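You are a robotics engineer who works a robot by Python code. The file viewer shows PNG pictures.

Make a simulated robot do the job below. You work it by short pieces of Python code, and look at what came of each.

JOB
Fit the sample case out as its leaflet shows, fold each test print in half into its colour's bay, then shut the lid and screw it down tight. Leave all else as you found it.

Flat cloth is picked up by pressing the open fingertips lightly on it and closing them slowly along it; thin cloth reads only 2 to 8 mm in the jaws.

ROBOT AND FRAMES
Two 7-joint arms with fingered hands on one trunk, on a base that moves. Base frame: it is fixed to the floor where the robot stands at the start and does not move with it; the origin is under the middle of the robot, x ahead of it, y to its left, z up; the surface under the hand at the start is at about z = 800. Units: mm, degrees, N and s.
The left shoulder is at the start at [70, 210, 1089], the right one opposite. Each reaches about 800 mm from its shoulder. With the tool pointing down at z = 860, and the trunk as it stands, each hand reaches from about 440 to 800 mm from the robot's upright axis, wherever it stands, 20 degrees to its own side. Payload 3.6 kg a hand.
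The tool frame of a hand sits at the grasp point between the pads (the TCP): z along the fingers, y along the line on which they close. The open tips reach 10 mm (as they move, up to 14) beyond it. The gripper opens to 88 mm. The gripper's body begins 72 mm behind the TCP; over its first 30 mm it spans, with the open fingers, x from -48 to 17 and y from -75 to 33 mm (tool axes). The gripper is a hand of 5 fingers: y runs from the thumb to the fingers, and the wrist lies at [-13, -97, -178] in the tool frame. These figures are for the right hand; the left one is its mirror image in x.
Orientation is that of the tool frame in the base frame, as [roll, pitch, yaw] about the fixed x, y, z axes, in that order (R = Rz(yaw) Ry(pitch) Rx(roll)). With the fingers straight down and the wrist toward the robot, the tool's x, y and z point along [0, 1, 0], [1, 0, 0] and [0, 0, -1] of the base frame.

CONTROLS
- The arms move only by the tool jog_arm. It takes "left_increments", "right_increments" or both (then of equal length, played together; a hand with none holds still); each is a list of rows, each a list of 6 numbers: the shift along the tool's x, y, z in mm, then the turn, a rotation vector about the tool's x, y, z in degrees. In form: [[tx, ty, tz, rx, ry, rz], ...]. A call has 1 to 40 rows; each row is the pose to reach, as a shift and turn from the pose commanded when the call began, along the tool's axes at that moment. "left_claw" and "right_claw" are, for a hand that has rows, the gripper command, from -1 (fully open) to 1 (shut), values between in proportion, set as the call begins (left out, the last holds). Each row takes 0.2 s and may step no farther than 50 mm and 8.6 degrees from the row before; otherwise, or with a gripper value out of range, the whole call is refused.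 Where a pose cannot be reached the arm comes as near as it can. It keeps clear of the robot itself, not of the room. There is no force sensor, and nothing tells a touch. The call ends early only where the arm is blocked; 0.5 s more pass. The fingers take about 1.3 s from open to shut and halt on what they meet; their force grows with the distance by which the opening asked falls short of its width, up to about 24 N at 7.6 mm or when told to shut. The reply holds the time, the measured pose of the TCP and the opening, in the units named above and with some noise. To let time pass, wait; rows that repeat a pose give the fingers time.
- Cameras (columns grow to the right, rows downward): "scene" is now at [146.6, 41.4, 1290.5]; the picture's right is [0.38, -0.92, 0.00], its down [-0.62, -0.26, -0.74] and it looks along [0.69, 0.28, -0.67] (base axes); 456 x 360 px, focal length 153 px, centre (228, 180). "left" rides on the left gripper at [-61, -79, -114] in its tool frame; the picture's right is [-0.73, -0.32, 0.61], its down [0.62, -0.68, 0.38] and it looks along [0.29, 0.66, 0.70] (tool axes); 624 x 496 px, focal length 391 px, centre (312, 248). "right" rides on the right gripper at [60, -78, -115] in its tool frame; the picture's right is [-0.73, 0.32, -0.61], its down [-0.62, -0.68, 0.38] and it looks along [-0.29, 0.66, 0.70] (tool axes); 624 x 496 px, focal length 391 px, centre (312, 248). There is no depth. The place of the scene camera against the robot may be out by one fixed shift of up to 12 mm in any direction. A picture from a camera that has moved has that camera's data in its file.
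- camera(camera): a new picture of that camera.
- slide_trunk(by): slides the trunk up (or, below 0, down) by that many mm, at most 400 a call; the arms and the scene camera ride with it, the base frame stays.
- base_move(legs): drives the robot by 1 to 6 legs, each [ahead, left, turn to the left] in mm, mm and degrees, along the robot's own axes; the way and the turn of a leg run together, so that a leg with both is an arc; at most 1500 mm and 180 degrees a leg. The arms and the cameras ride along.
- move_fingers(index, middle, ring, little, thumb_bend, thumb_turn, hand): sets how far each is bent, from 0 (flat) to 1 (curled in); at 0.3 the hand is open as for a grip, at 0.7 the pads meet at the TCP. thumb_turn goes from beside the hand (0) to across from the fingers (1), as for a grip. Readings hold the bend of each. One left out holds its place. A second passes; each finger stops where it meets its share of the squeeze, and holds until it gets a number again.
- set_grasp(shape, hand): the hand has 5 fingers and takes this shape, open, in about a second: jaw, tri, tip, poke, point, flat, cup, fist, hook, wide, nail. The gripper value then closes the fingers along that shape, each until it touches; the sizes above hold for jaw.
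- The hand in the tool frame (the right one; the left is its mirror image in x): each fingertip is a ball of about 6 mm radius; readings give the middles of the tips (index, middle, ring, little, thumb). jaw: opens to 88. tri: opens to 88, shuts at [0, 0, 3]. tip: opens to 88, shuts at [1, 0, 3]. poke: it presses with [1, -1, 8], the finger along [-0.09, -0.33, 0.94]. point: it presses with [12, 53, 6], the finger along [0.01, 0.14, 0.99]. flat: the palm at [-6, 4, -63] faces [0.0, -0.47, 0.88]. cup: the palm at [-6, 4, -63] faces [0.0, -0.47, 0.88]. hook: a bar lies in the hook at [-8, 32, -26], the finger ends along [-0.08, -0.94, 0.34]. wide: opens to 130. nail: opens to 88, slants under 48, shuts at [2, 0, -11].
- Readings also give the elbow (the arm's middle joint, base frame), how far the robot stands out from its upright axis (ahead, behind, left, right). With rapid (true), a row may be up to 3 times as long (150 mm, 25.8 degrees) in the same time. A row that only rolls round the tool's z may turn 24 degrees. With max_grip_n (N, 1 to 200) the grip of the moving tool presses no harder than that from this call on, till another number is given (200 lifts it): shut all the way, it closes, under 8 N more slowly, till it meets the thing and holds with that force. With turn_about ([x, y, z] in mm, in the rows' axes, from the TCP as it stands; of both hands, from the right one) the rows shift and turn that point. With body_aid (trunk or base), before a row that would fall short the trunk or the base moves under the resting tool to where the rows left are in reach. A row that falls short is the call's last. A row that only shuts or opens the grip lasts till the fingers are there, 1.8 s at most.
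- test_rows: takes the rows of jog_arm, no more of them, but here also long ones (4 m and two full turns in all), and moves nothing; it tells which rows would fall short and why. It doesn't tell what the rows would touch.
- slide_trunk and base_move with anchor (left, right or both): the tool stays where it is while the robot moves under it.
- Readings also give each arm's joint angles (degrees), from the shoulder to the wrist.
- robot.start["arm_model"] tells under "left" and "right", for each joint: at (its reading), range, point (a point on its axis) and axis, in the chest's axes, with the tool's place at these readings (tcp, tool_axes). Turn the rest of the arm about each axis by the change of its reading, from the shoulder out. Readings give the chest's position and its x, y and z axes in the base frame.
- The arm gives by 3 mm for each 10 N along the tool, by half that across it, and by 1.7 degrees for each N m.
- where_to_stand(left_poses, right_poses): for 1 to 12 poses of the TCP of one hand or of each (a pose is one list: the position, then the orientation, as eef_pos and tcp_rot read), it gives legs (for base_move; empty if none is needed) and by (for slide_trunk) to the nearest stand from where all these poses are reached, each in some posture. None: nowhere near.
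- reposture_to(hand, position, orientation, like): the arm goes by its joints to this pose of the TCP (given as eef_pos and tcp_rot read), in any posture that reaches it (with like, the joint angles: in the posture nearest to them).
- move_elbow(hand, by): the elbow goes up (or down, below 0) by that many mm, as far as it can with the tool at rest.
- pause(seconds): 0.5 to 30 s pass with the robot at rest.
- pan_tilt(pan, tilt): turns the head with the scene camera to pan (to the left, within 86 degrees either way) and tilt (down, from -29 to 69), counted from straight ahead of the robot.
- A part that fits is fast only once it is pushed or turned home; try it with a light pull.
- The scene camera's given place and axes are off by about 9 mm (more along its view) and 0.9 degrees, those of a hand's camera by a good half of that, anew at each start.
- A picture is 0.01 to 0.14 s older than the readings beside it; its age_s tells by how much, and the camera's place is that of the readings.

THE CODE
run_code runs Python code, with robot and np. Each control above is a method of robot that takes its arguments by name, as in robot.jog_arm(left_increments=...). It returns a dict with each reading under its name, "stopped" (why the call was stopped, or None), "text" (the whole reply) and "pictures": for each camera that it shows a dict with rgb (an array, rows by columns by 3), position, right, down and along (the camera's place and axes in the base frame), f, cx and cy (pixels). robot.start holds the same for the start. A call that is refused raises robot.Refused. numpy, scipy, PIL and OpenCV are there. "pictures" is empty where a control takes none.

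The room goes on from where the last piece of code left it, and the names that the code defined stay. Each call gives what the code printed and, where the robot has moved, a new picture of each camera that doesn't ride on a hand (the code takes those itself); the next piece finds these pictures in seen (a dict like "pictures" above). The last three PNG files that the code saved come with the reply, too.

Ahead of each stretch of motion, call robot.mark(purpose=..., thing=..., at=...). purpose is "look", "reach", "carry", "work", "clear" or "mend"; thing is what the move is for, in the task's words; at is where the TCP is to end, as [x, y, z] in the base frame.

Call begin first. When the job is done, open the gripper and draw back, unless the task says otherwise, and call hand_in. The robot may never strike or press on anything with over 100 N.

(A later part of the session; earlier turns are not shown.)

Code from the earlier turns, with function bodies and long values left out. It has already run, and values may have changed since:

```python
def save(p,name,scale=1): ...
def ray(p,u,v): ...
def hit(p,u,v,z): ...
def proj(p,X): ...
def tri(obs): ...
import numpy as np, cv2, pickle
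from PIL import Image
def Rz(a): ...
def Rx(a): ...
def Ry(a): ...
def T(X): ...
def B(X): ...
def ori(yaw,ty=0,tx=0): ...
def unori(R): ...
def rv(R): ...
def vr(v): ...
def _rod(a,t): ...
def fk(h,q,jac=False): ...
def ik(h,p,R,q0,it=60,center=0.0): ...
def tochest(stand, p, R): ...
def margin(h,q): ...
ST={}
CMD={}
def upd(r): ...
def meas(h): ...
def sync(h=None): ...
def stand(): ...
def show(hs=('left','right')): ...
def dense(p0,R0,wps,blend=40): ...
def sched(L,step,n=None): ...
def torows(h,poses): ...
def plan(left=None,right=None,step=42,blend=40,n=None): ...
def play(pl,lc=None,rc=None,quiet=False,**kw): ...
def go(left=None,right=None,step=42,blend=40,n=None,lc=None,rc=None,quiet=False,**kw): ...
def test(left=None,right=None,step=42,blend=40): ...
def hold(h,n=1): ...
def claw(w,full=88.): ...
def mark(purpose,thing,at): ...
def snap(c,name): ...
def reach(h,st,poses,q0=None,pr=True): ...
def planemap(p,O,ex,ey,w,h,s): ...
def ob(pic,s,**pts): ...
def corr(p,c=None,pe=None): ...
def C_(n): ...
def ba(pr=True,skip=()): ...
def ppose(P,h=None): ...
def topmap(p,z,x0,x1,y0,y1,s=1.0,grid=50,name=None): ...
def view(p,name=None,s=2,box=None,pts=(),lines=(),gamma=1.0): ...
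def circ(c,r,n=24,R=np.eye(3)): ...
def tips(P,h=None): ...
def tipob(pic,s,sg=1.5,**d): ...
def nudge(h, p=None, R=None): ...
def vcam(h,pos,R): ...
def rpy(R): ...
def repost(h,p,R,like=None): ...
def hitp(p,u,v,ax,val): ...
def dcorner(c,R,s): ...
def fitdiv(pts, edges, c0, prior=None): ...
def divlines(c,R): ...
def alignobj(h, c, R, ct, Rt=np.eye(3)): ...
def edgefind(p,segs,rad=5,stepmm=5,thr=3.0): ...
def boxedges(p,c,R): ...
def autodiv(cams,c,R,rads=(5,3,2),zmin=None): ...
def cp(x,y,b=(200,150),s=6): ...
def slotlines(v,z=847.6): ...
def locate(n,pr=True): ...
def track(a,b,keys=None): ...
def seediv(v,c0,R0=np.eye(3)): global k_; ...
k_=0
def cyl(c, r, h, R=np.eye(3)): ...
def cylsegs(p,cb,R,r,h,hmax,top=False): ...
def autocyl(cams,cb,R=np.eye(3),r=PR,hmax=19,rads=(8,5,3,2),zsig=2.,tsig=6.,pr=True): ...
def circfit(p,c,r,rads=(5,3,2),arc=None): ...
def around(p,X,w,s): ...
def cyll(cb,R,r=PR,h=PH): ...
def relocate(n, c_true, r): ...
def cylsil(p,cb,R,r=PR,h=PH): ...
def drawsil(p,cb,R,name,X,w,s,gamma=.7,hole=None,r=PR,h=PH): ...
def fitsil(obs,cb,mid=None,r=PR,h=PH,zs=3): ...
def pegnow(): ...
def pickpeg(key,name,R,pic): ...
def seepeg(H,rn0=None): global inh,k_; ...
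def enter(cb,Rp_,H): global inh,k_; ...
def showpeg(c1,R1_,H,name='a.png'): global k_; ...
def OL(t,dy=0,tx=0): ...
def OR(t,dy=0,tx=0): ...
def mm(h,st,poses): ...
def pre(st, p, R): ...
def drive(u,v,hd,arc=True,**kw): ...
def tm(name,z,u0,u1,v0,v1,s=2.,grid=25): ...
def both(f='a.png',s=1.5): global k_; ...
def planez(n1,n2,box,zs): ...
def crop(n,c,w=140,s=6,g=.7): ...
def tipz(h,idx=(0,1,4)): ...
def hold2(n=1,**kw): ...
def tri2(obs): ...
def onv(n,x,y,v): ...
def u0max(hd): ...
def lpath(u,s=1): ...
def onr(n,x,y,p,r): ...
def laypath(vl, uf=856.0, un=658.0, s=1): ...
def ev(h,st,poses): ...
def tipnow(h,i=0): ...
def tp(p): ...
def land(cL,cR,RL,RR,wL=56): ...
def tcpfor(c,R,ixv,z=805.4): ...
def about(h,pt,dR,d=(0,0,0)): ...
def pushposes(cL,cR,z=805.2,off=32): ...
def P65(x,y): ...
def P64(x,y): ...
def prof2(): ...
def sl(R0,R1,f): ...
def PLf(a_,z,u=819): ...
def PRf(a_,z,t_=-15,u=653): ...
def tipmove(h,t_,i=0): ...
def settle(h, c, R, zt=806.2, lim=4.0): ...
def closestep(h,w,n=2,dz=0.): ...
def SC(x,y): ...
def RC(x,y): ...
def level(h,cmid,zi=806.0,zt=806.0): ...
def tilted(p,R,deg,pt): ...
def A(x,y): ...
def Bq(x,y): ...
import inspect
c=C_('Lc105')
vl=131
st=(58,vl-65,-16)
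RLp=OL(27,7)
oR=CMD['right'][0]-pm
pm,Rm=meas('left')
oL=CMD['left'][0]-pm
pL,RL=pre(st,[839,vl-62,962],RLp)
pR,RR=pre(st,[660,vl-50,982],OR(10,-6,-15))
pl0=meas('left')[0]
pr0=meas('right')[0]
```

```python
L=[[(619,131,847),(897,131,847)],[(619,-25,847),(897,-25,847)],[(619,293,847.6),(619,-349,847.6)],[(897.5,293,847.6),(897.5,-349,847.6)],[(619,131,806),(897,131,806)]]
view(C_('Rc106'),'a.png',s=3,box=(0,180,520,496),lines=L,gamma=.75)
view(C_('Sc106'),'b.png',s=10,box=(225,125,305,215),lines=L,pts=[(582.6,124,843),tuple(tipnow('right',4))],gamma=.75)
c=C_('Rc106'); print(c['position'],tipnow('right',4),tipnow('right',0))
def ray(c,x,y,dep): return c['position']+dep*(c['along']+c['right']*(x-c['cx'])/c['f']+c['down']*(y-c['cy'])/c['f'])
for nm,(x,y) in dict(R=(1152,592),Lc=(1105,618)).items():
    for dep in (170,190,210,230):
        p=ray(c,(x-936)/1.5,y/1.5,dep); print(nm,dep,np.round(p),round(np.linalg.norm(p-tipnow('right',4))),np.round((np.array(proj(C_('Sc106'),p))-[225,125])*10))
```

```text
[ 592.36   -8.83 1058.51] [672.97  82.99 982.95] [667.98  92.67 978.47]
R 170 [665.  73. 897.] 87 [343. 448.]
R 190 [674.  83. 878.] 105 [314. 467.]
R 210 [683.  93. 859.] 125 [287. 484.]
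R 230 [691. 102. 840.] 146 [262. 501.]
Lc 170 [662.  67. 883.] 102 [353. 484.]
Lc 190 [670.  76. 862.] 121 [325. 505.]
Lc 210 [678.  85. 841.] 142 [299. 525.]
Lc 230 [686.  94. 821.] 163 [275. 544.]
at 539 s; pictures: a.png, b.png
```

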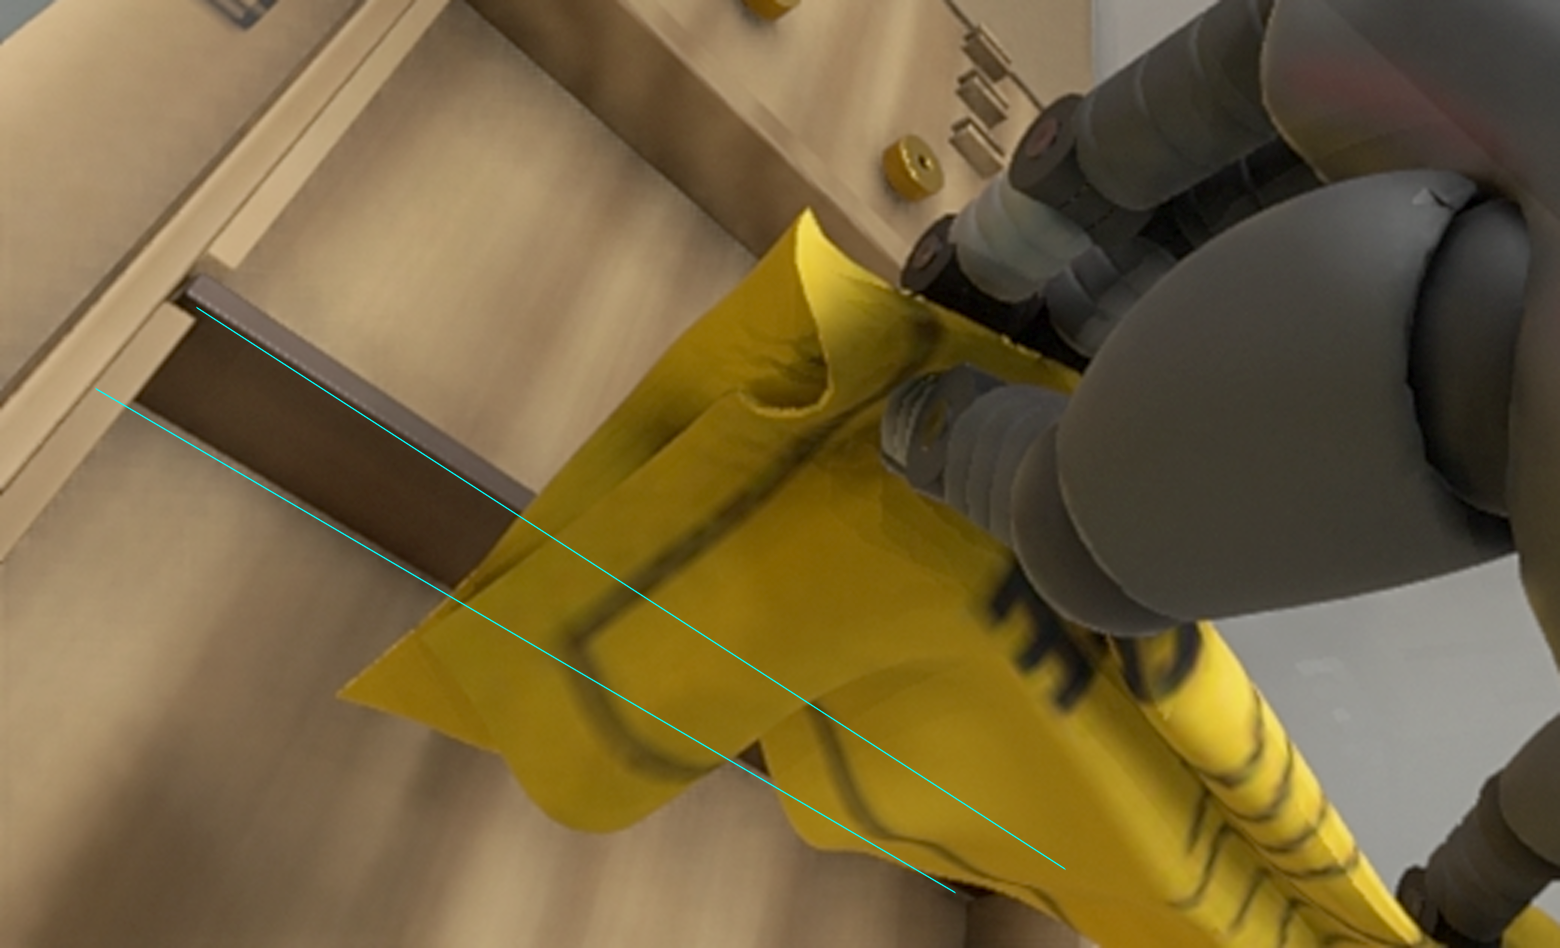

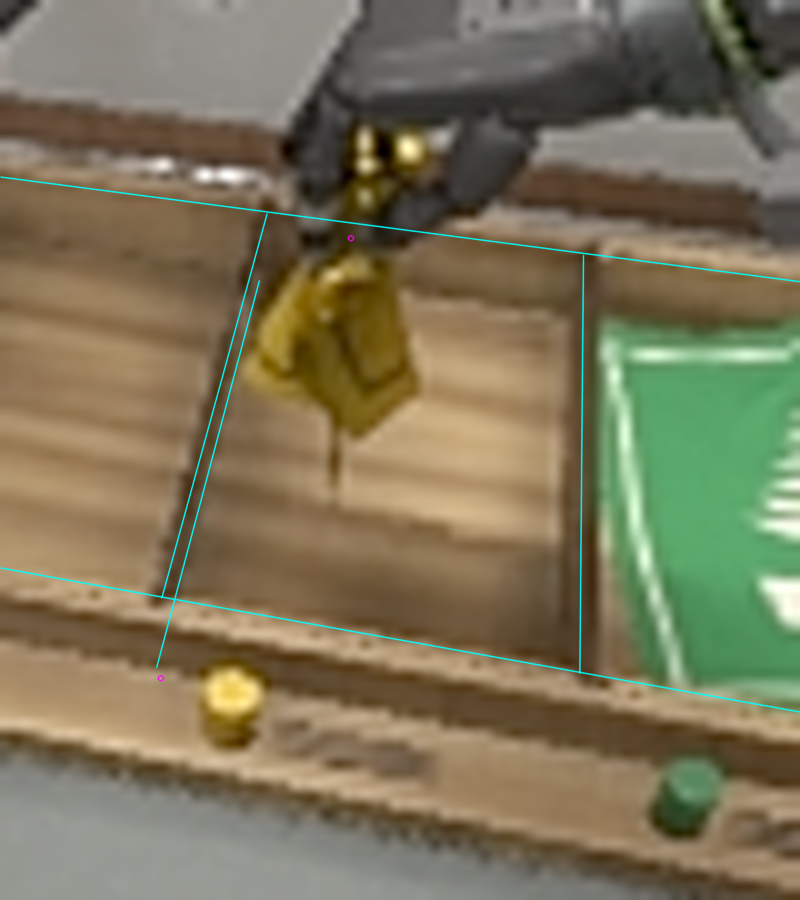

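```python
pm,Rm=meas('right'); oR=CMD['right'][0]-pm
pm,Rm=meas('left'); oL=CMD['left'][0]-pm
def PRy(a_,z,tx=-15,u=660,t=8): return (np.array([u,vl-a_,z])+oR,OR(t,-6,tx))
mark('carry','yellow print',[660,117,905])
go(left=[PLf(58,943,837),PLf(56,915,835),PLf(56,902,833),PLf(61,889,834)],right=[PRy(24,965),PRy(10,937),PRy(8,922),PRy(14,905,-14)],step=16,blend=6,quiet=True)
show()
both()
view(C_('Sc%d'%k_),'b.png',s=10,box=(225,125,305,215))
```

```text
left [832.1  71.4 889. ] [-83.7  26.1   0.6] w 0.3 dcmd [-4.8  7.9 -2.2] [ 0.4  1.  -0.4] q [73, 26, -53, 48, 77, -60, -66] elb [ 487.  282. 1024.]
right [661.3 115.7 904.7] [ 83.1  -7.1 -13.7] w 0.2 dcmd [ 8.9  0.1 -7.5] [-0.2  0.9 -0.9] q [83, -8, -83, 44, 119, -55, -64] elb [ 382. -164. 1057.]
t 541.5 stand [  68.1   66.3  -15.7 1091.3] stopped None
pics 107
at 542 s; pictures: scene, a.png, b.png
```

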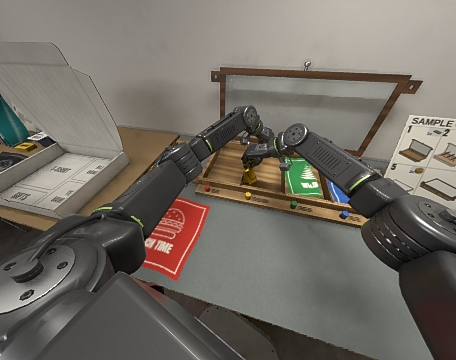

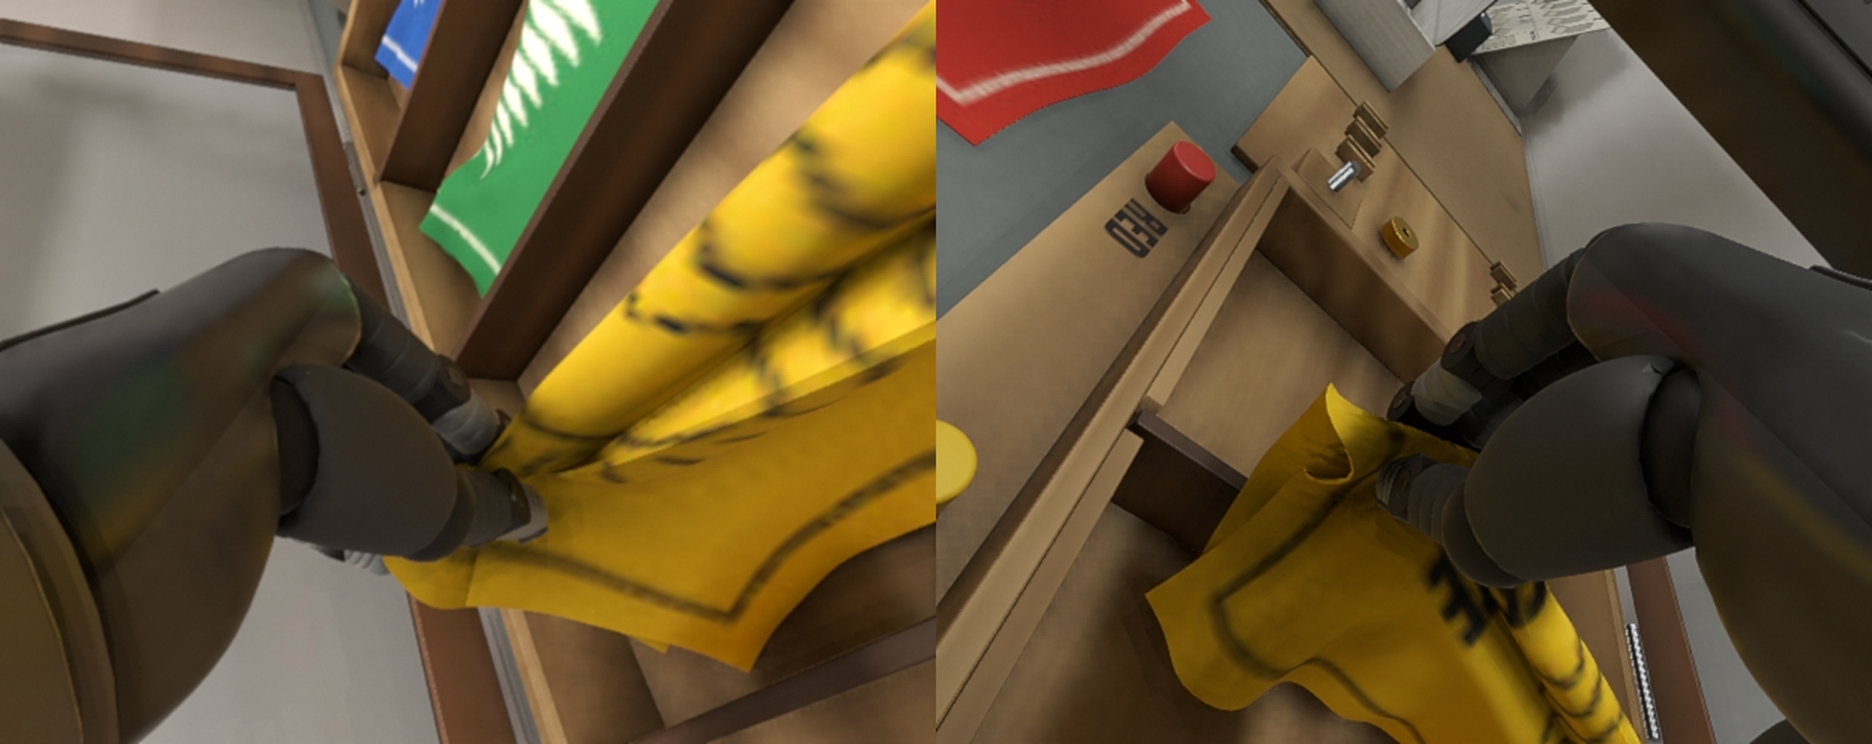

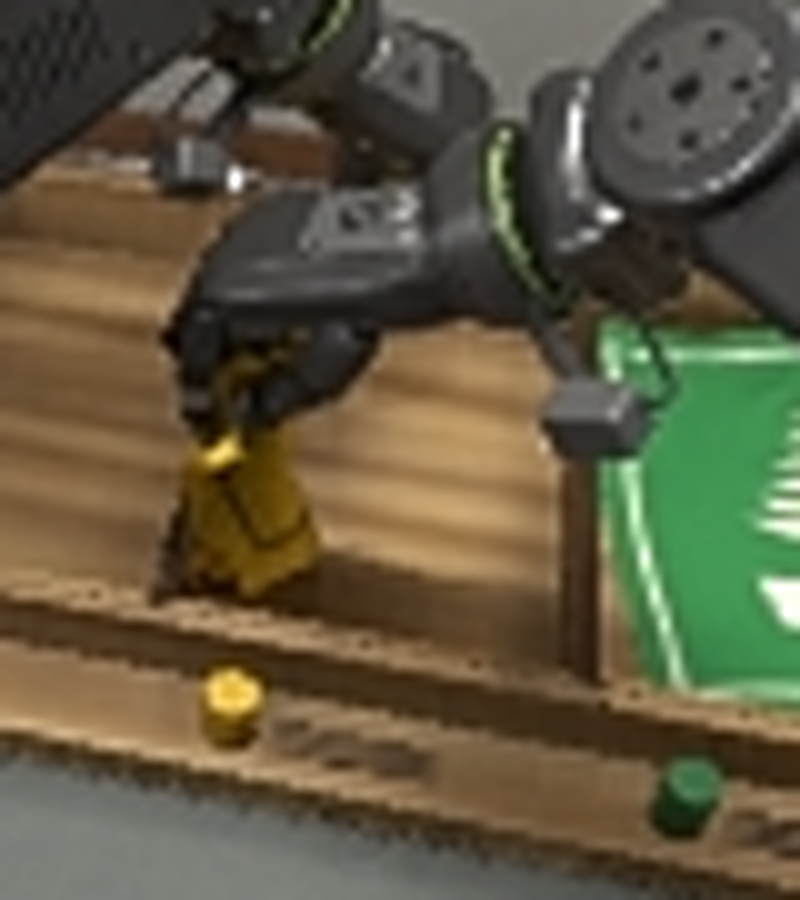

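```python
mark('work','fold the yellow print into its bay',[660,23,831])
go(left=[PLf(70,875,835),PLf(81,860,837),PLf(91,846,838)],right=[PRy(34,890,-12),PRy(57,873,-10),PRy(79,855,-8)],step=14,blend=6,quiet=True)
both()
view(C_('Sc%d'%k_),'b.png',s=10,box=(225,125,305,215))
```

```text
pics 108
at 544 s; pictures: scene, a.png, b.png
```

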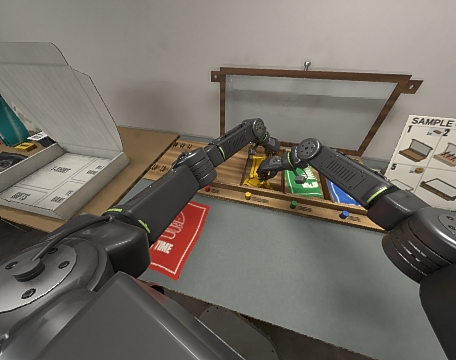

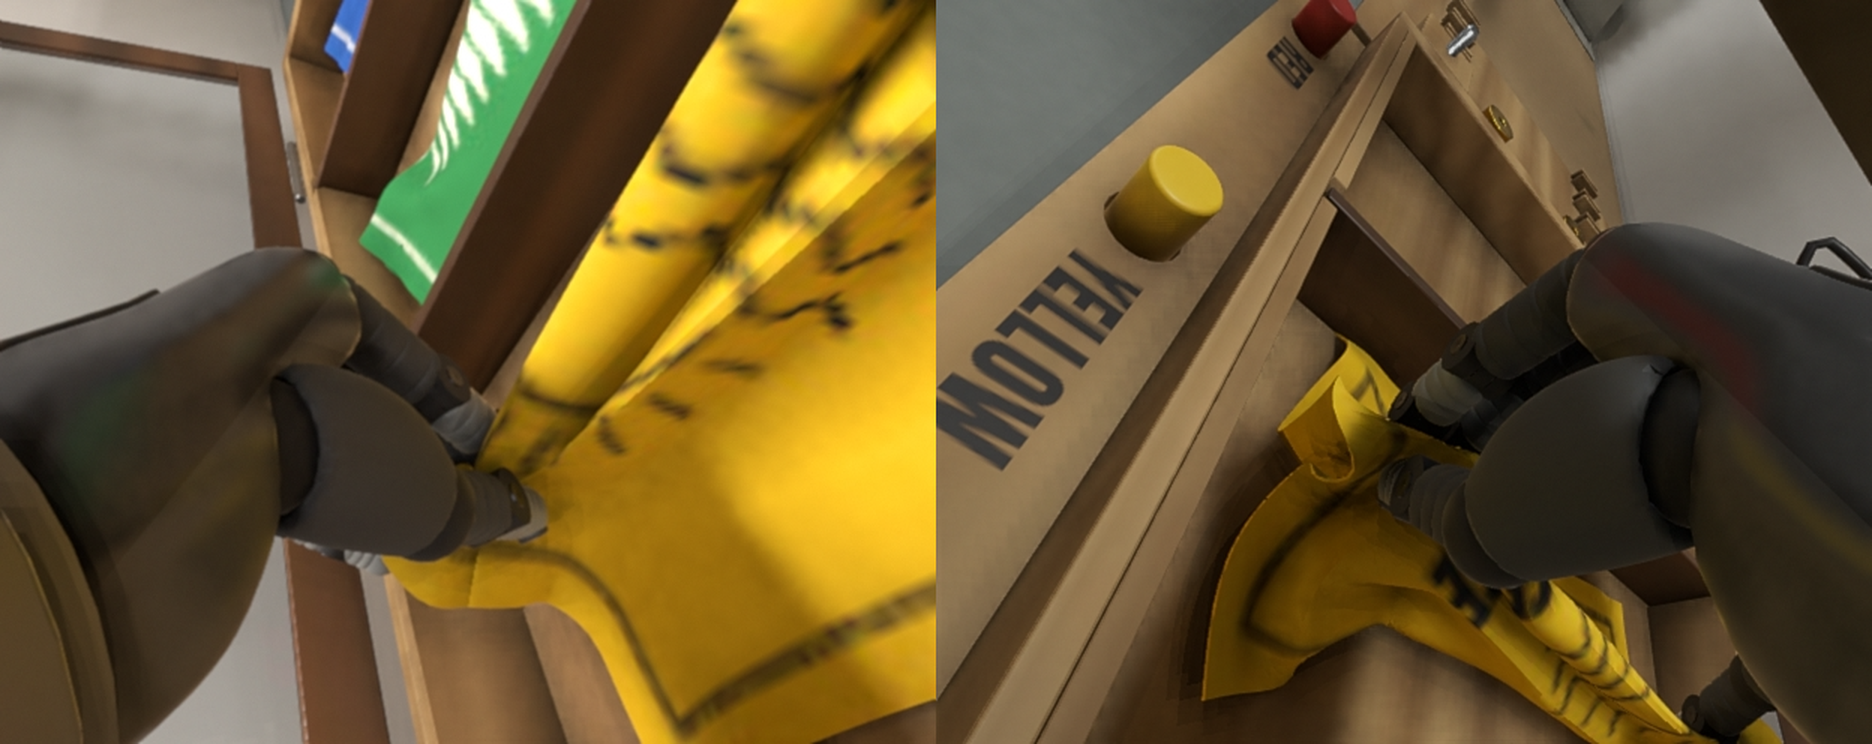

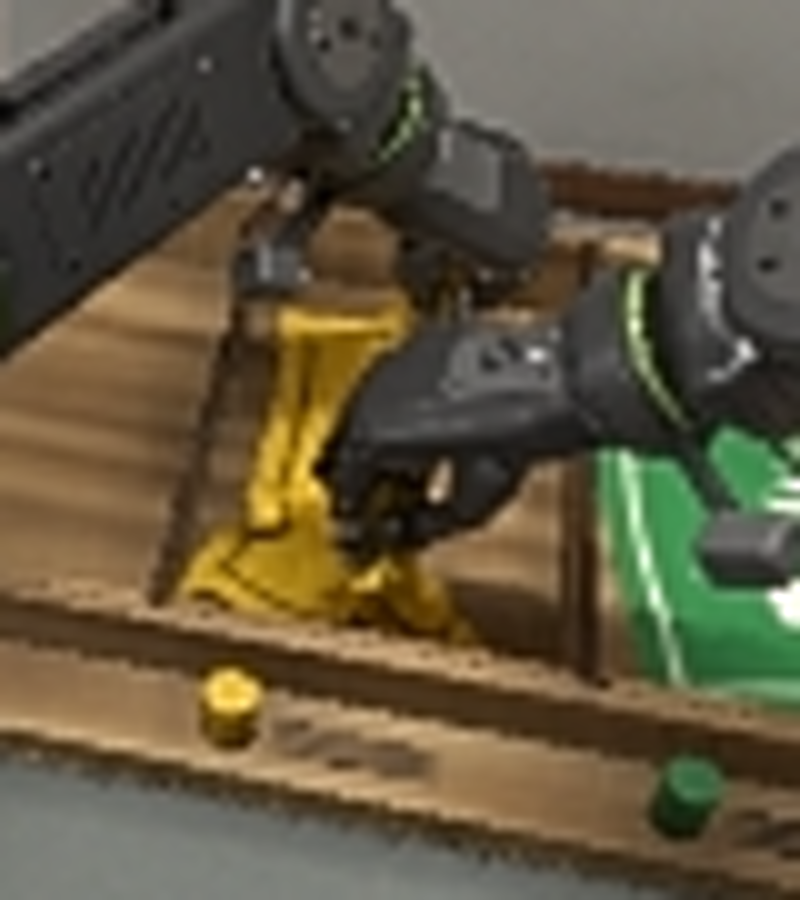

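```python
st=tuple(stand())
for t in (12,18):
    print('t',t)
    _=reach('right',st,[(np.array([660,vl-a_,z]),OR(t,-6,tx)) for a_,z,tx in [(30,960,-10),(-45,972,-12),(-45,910,-15),(35,903,-20),(75,865,-20),(118,845,-12)]])
_=reach('left',st,[(np.array([835,vl-a_,z]),OL(27,7)) for a_,z in [(-15,950),(-15,912),(105,835)]])
im=np.hstack([tm('Rc108',807,600,900,-40,150,s=2.5),tm('Lc108',807,600,900,-40,150,s=2.5),tm('Sc108',807,600,900,-40,150,s=2.5)])
Image.fromarray(im).save('a.png')
```

```text
t 12
   [660 101 960] [ 84. -12. -10.] q [86, -6, -76, 50, 107, -60, -56] e 0.0 0.0 m 17 elb [ 383. -181. 1079.]
   [660 176 972] [ 84. -12. -12.] q [88, -20, -73, 35, 106, -59, -59] e 0.0 0.0 m 3 elb [ 380. -107. 1090.]
   [660 176 910] [ 84. -12. -15.] q [79, -18, -72, 37, 103, -54, -64] e 0.0 0.0 m 5 elb [ 378. -114. 1046.]
   [660  96 903] [ 84. -12. -20.] q [73, -3, -67, 51, 105, -57, -68] e 0.0 0.0 m 20 elb [ 372. -193. 1014.]
   [660  56 865] [ 84. -12. -20.] q [69, 1, -65, 52, 105, -58, -74] e 0.0 0.0 m 23 elb [ 362. -214.  991.]
   [660  13 845] [ 84. -12. -12.] q [70, 5, -70, 54, 102, -59, -71] e 0.0 0.0 m 22 elb [ 359. -235.  998.]
t 18
   [660 101 960] [ 84. -18. -10.] q [86, -3, -77, 58, 102, -54, -54] e 0.0 0.0 m 20 elb [ 381. -199. 1075.]
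   [660 176 972] [ 84. -18. -12.] q [87, -15, -75, 46, 101, -53, -55] e 0.0 0.0 m 8 elb [ 383. -131. 1082.]
   [660 176 910] [ 84. -18. -15.] q [78, -14, -74, 47, 98, -49, -61] e 0.0 0.0 m 9 elb [ 379. -135. 1037.]
   [660  96 903] [ 84. -18. -20.] q [72, -1, -67, 58, 101, -52, -68] e 0.0 0.0 m 22 elb [ 368. -207. 1005.]
   [660  56 865] [ 84. -18. -20.] q [67, 3, -65, 58, 101, -54, -74] e 0.0 0.0 m 26 elb [ 355. -226.  981.]
   [660  13 845] [ 84. -18. -12.] q [68, 8, -69, 61, 98, -54, -70] e 0.0 0.0 m 27 elb [ 351. -249.  987.]
   [835 146 950] [-83.  27.   0.] q [81, 37, -62, 51, 91, -62, -69] e 0.0 0.0 m 19 elb [ 484.  335. 1063.]
   [835 146 912] [-83.  27.   0.] q [78, 37, -65, 51, 92, -57, -71] e 0.0 0.0 m 24 elb [ 482.  337. 1049.]
   [835  26 835] [-83.  27.   0.] q [73, 18, -64, 36, 85, -48, -70] e 0.0 0.0 m 33 elb [ 489.  236. 1018.]
at 544 s; pictures: a.png
```

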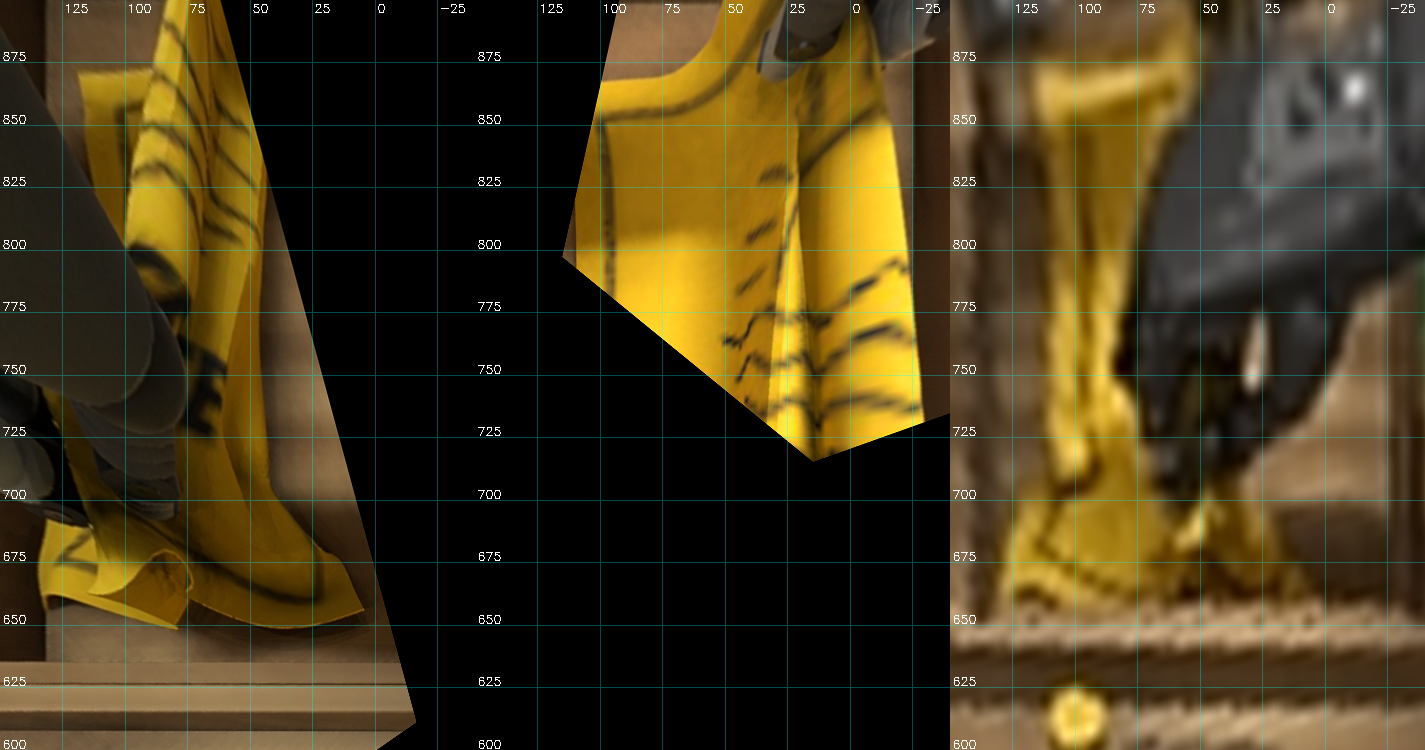

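```python
mark('mend','yellow print',[655,171,908])
go(left=[PLf(72,895,836),PLf(50,948,837),PLf(0,952,836),PLf(-14,938,836),PLf(-14,912,836)],right=[PRy(60,915,-10,658,10),PRy(35,970,-10,657,12),PRy(-22,974,-11,656,14),PRy(-40,950,-13,656,15),PRy(-40,912,-15,656,15)],step=26,blend=14,quiet=True)
show()
both()
view(C_('Sc%d'%k_),'b.png',s=10,box=(210,125,290,215))
```

```text
left [833.9 146.  912.8] [-83.6  26.1   0.6] w 0.3 dcmd [-5.   7.5 -1.4] [ 0.4  1.  -0.3] q [73, 34, -50, 52, 81, -65, -70] elb [ 480.  329. 1028.]
right [658.9 169.3 911.9] [ 83.3 -14.  -14.4] w 0.2 dcmd [10.6 -0.3 -7.3] [-0.5  1.1 -0.9] q [85, -12, -87, 47, 117, -45, -61] elb [ 381. -145. 1068.]
t 546.3 stand [  68.1   66.8  -15.7 1091.5] stopped None
pics 109
at 547 s; pictures: scene, a.png, b.png
```

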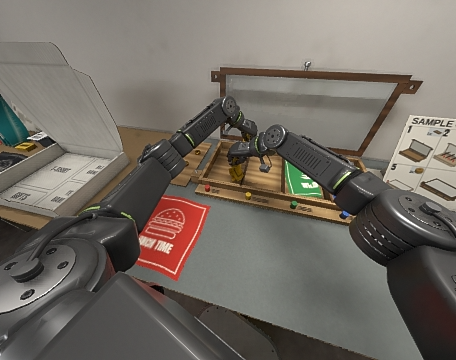

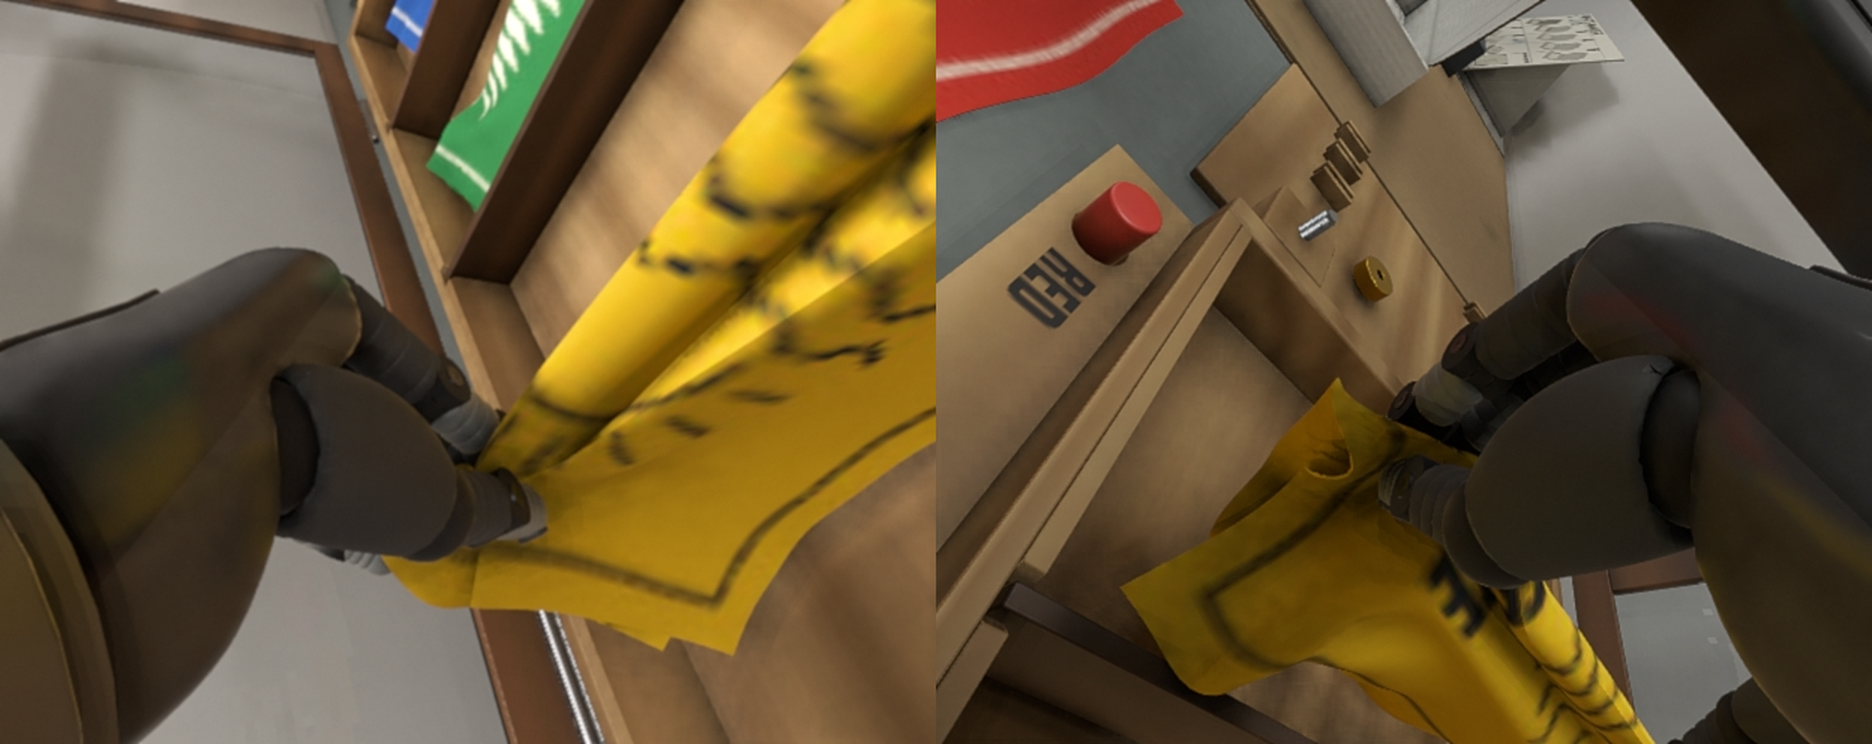

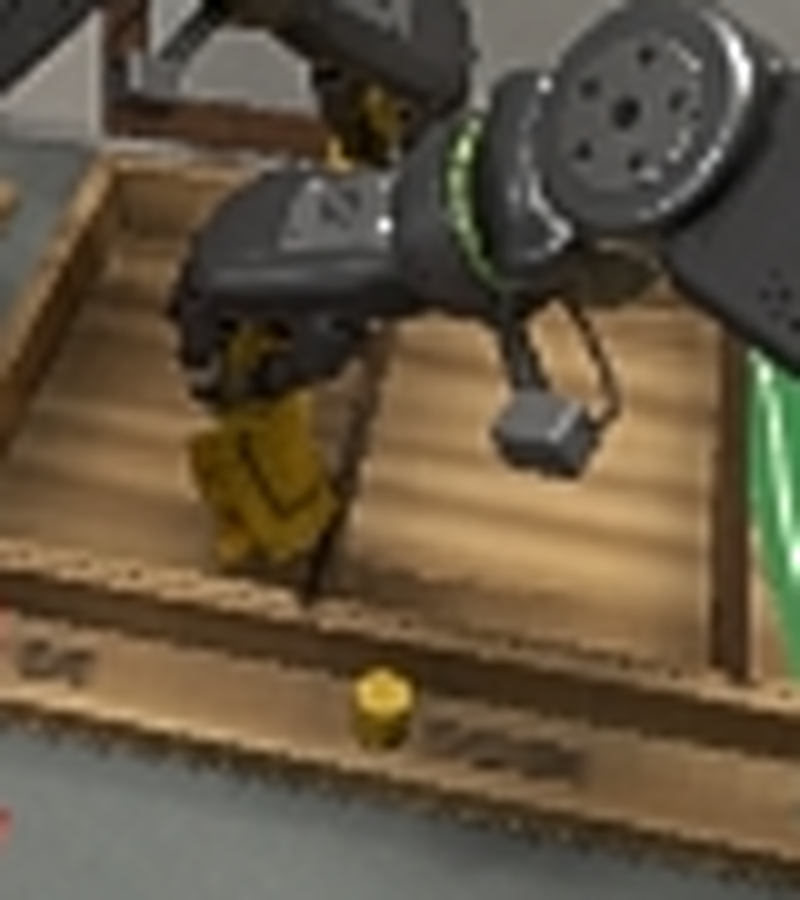

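```python
print(tri2([('Rc109',((1205-936)/1.5,692/1.5)),('Sc109',(210+335/10,125+505/10))]))
print(tri2([('Rc109',((1122-936)/1.5,586/1.5)),('Sc109',(210+277/10,125+566/10))]))
L=[[(619,131,847),(897,131,847)],[(619,137,847),(897,137,847)]]
view(C_('Rc109'),'a.png',s=3,box=(0,220,420,496),lines=L,gamma=.6)
```

```text
[662.21 131.21 857.63]
[639.16 149.67 841.44]
at 547 s; pictures: a.png
```

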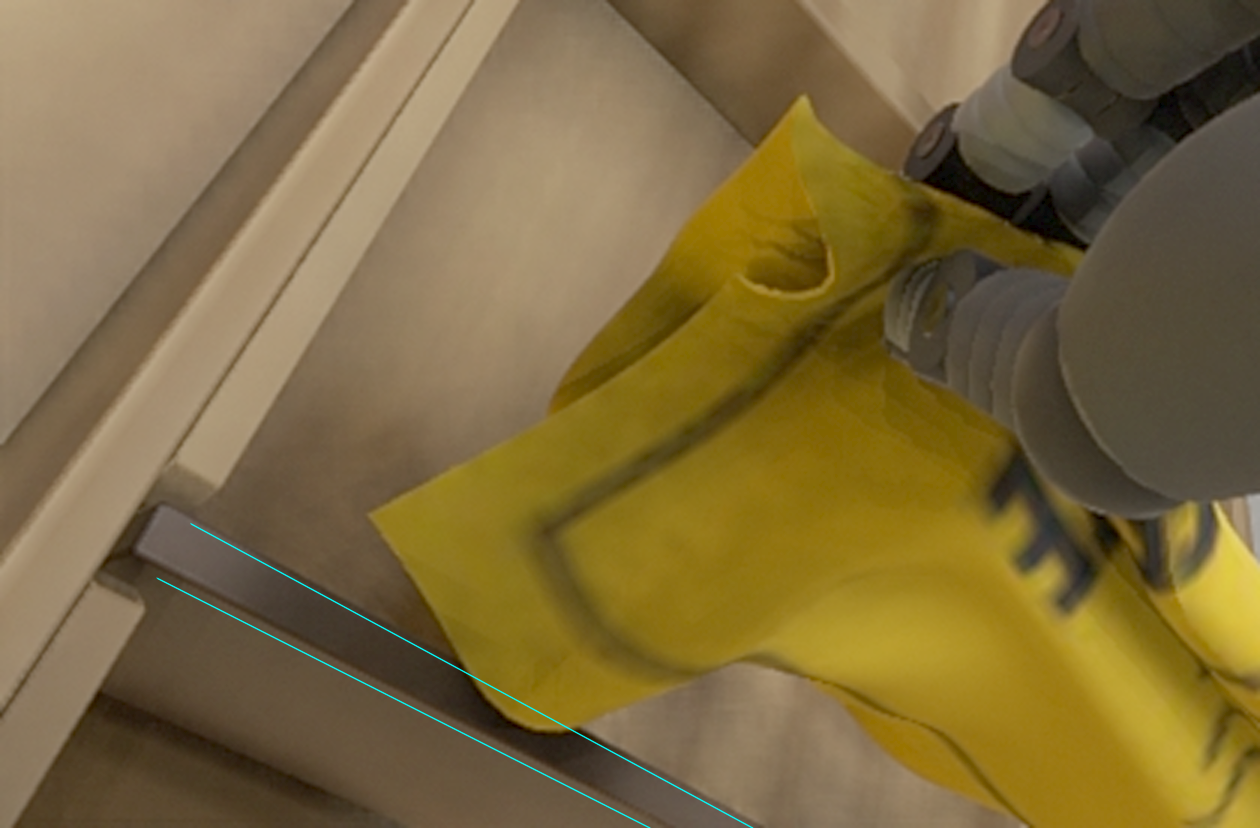

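```python
pm,Rm=meas('right'); oR=CMD['right'][0]-pm
pm,Rm=meas('left'); oL=CMD['left'][0]-pm
mark('work','fold the yellow print into its bay',[656,56,868])
go(left=[PLf(-18,909,835),PLf(-18,900,835),PLf(15,898,836),PLf(48,890,836),PLf(68,872,837)],right=[PRy(-51,909,-16,657,15),PRy(-50,895,-18,657,15),PRy(0,894,-20,657,14),PRy(45,888,-20,657,13),PRy(70,870,-20,657,12)],step=16,blend=6,quiet=True)
show()
both()
view(C_('Sc%d'%k_),'b.png',s=10,box=(215,125,295,215))
```

```text
left [834.9  61.3 872.9] [-83.6  25.7   0.5] w 0.3 dcmd [-7.1  5.8 -0.5] [ 0.3  1.3 -0.4] q [72, 23, -52, 44, 76, -58, -68] elb [ 488.  268. 1018.]
right [655.9  61.3 870.5] [ 83.2 -11.3 -19.5] w 0.2 dcmd [ 9.5 -0.1 -6.8] [-0.4  0.8 -0.9] q [76, 5, -82, 57, 121, -49, -72] elb [ 364. -233. 1023.]
t 549.1 stand [  68.1   65.8  -15.7 1091.1] stopped None
pics 110
at 549 s; pictures: scene, a.png, b.png
```

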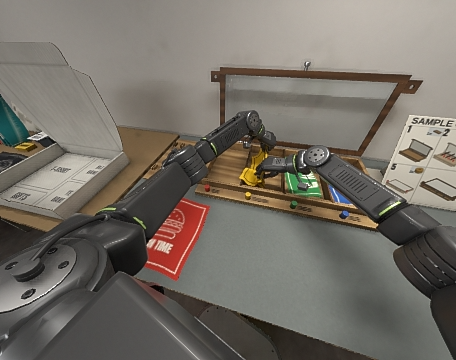

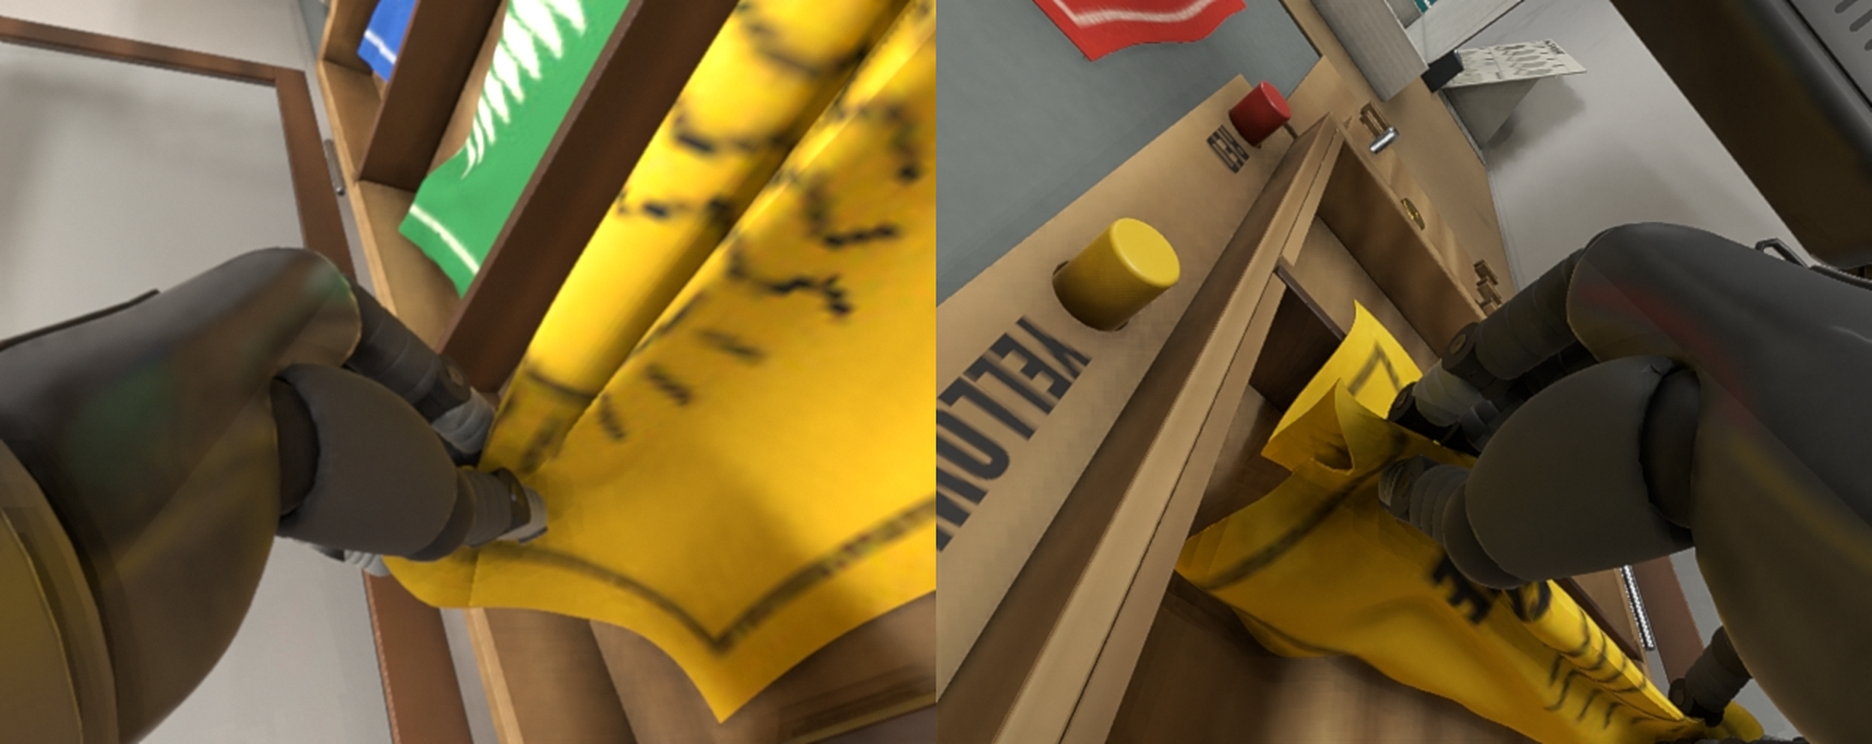

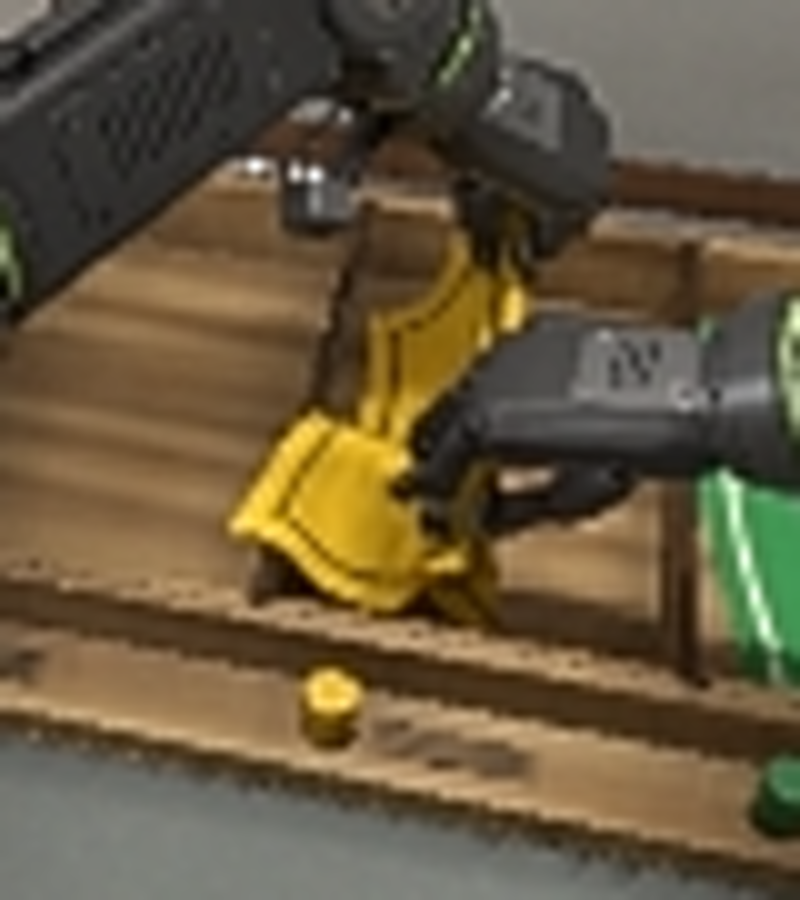

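```python
pm,Rm=meas('right'); oR=CMD['right'][0]-pm
pm,Rm=meas('left'); oL=CMD['left'][0]-pm
go(left=[PLf(82,858,837),PLf(95,843,838),PLf(105,833,838)],right=[PRy(88,856,-14,658,11),PRy(104,845,-7,658,10),PRy(117,838,0,658,10)],step=13,blend=6,quiet=True)
show()
both()
view(C_('Sc%d'%k_),'b.png',s=10,box=(220,125,300,215))
```

```text
left [838.9  23.6 829.7] [-83.6  25.7   0.4] w 0.3 dcmd [-6.2  3.4 -3.8] [ 0.2  1.3 -0.4] q [73, 13, -51, 29, 76, -53, -75] elb [ 484.  217. 1015.]
right [655.3  13.2 838.4] [83.4 -9.2  0.2] w 0.2 dcmd [ 6.8 -0.8 -6.4] [-0.1  0.8 -0.6] q [84, 3, -94, 54, 113, -54, -61] elb [ 373. -226. 1056.]
t 552.5 stand [  68.1   65.6  -15.7 1091. ] stopped None
pics 111
at 552 s; pictures: scene, a.png, b.png
```

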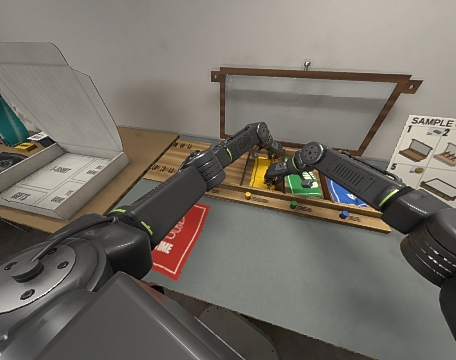

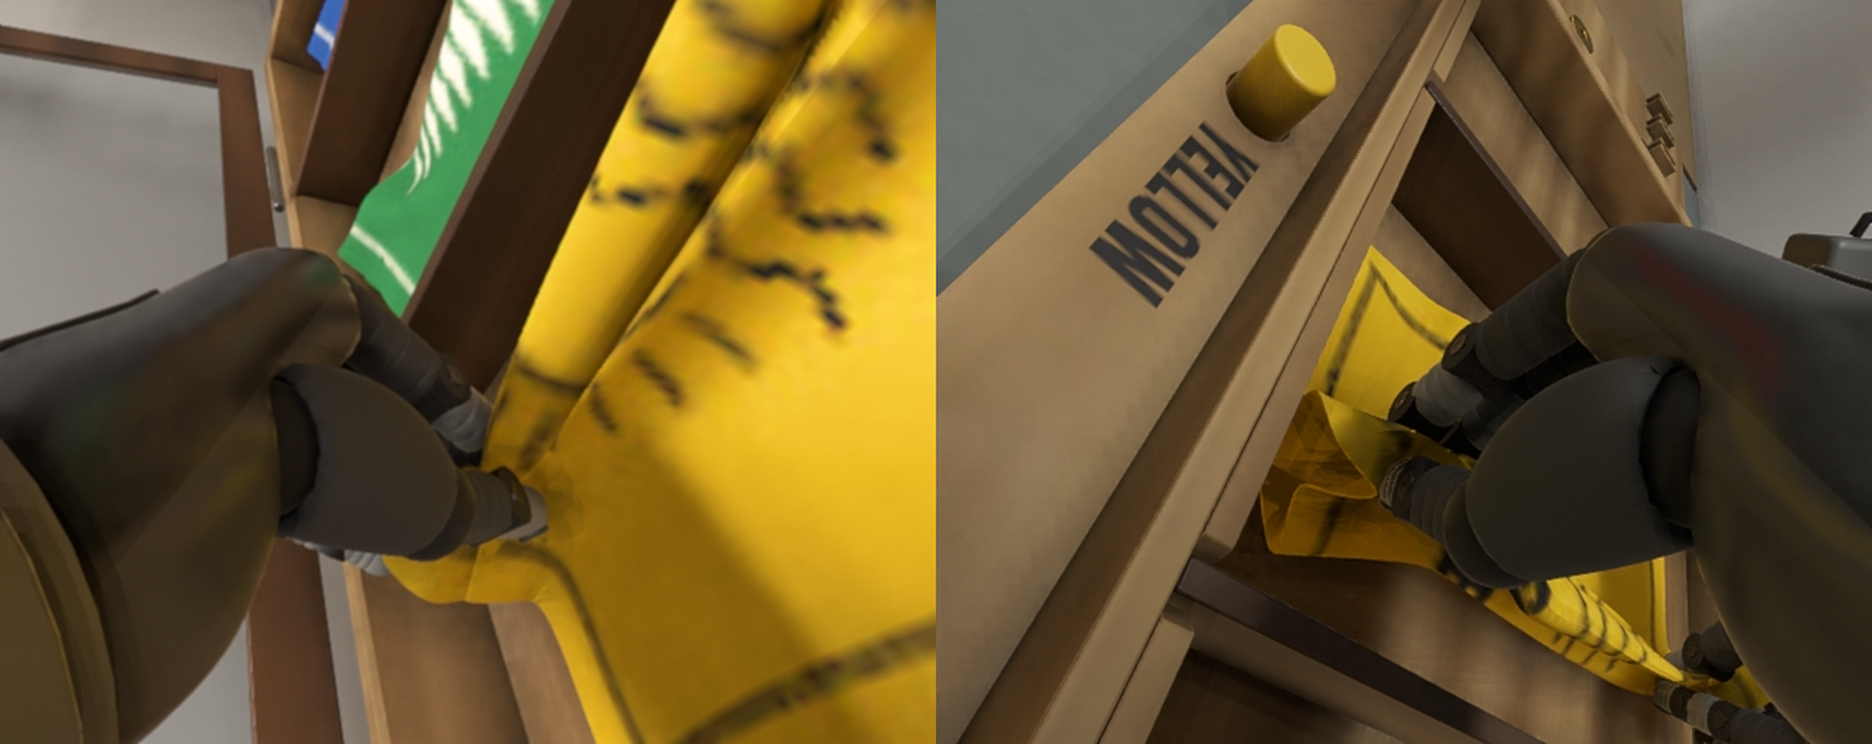

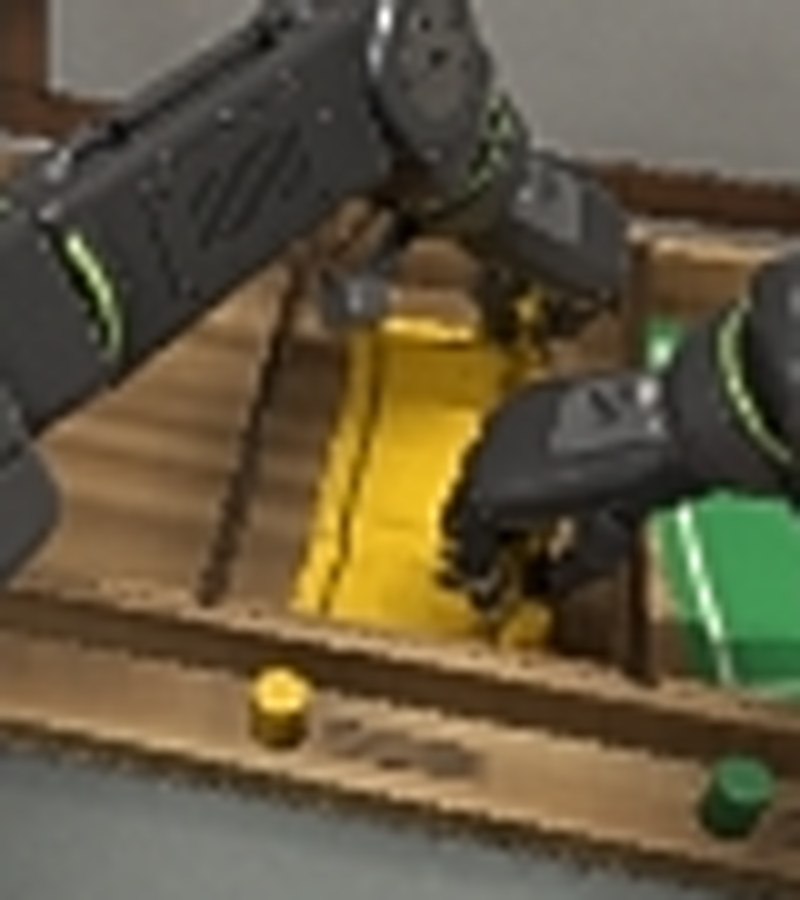

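```python
mark('clear','yellow print',[658,20,945])
pm,Rm=meas('right'); oR=CMD['right'][0]-pm
pm,Rm=meas('left'); oL=CMD['left'][0]-pm
play({'left':[PLf(107,832,838),PLf(109,835,838),PLf(111,842,838),PLf(113,853,838)],'right':[PRy(113,838,0,658,10),PRy(109,841,0,658,10),PRy(108,848,0,658,10),PRy(110,859,0,658,10)]},lc=claw(38),rc=claw(32),quiet=True)
go(left=[PLf(113,885,836),PLf(100,960,825)],right=[PRy(112,890,0,660,10),PRy(105,950,-2,680,10)],step=28,quiet=True)
both()
view(C_('Sc%d'%k_),'b.png',s=10,box=(220,125,300,215))
im=np.hstack([tm('Rc%d'%k_,809,600,900,-40,150,s=2.8),tm('Lc%d'%k_,809,600,900,-40,150,s=2.8),tm('Sc%d'%k_,809,600,900,-40,150,s=2.8)])
Image.fromarray(im).save('c.png')
```

```text
pics 112
at 556 s; pictures: scene, a.png, b.png, c.png
```

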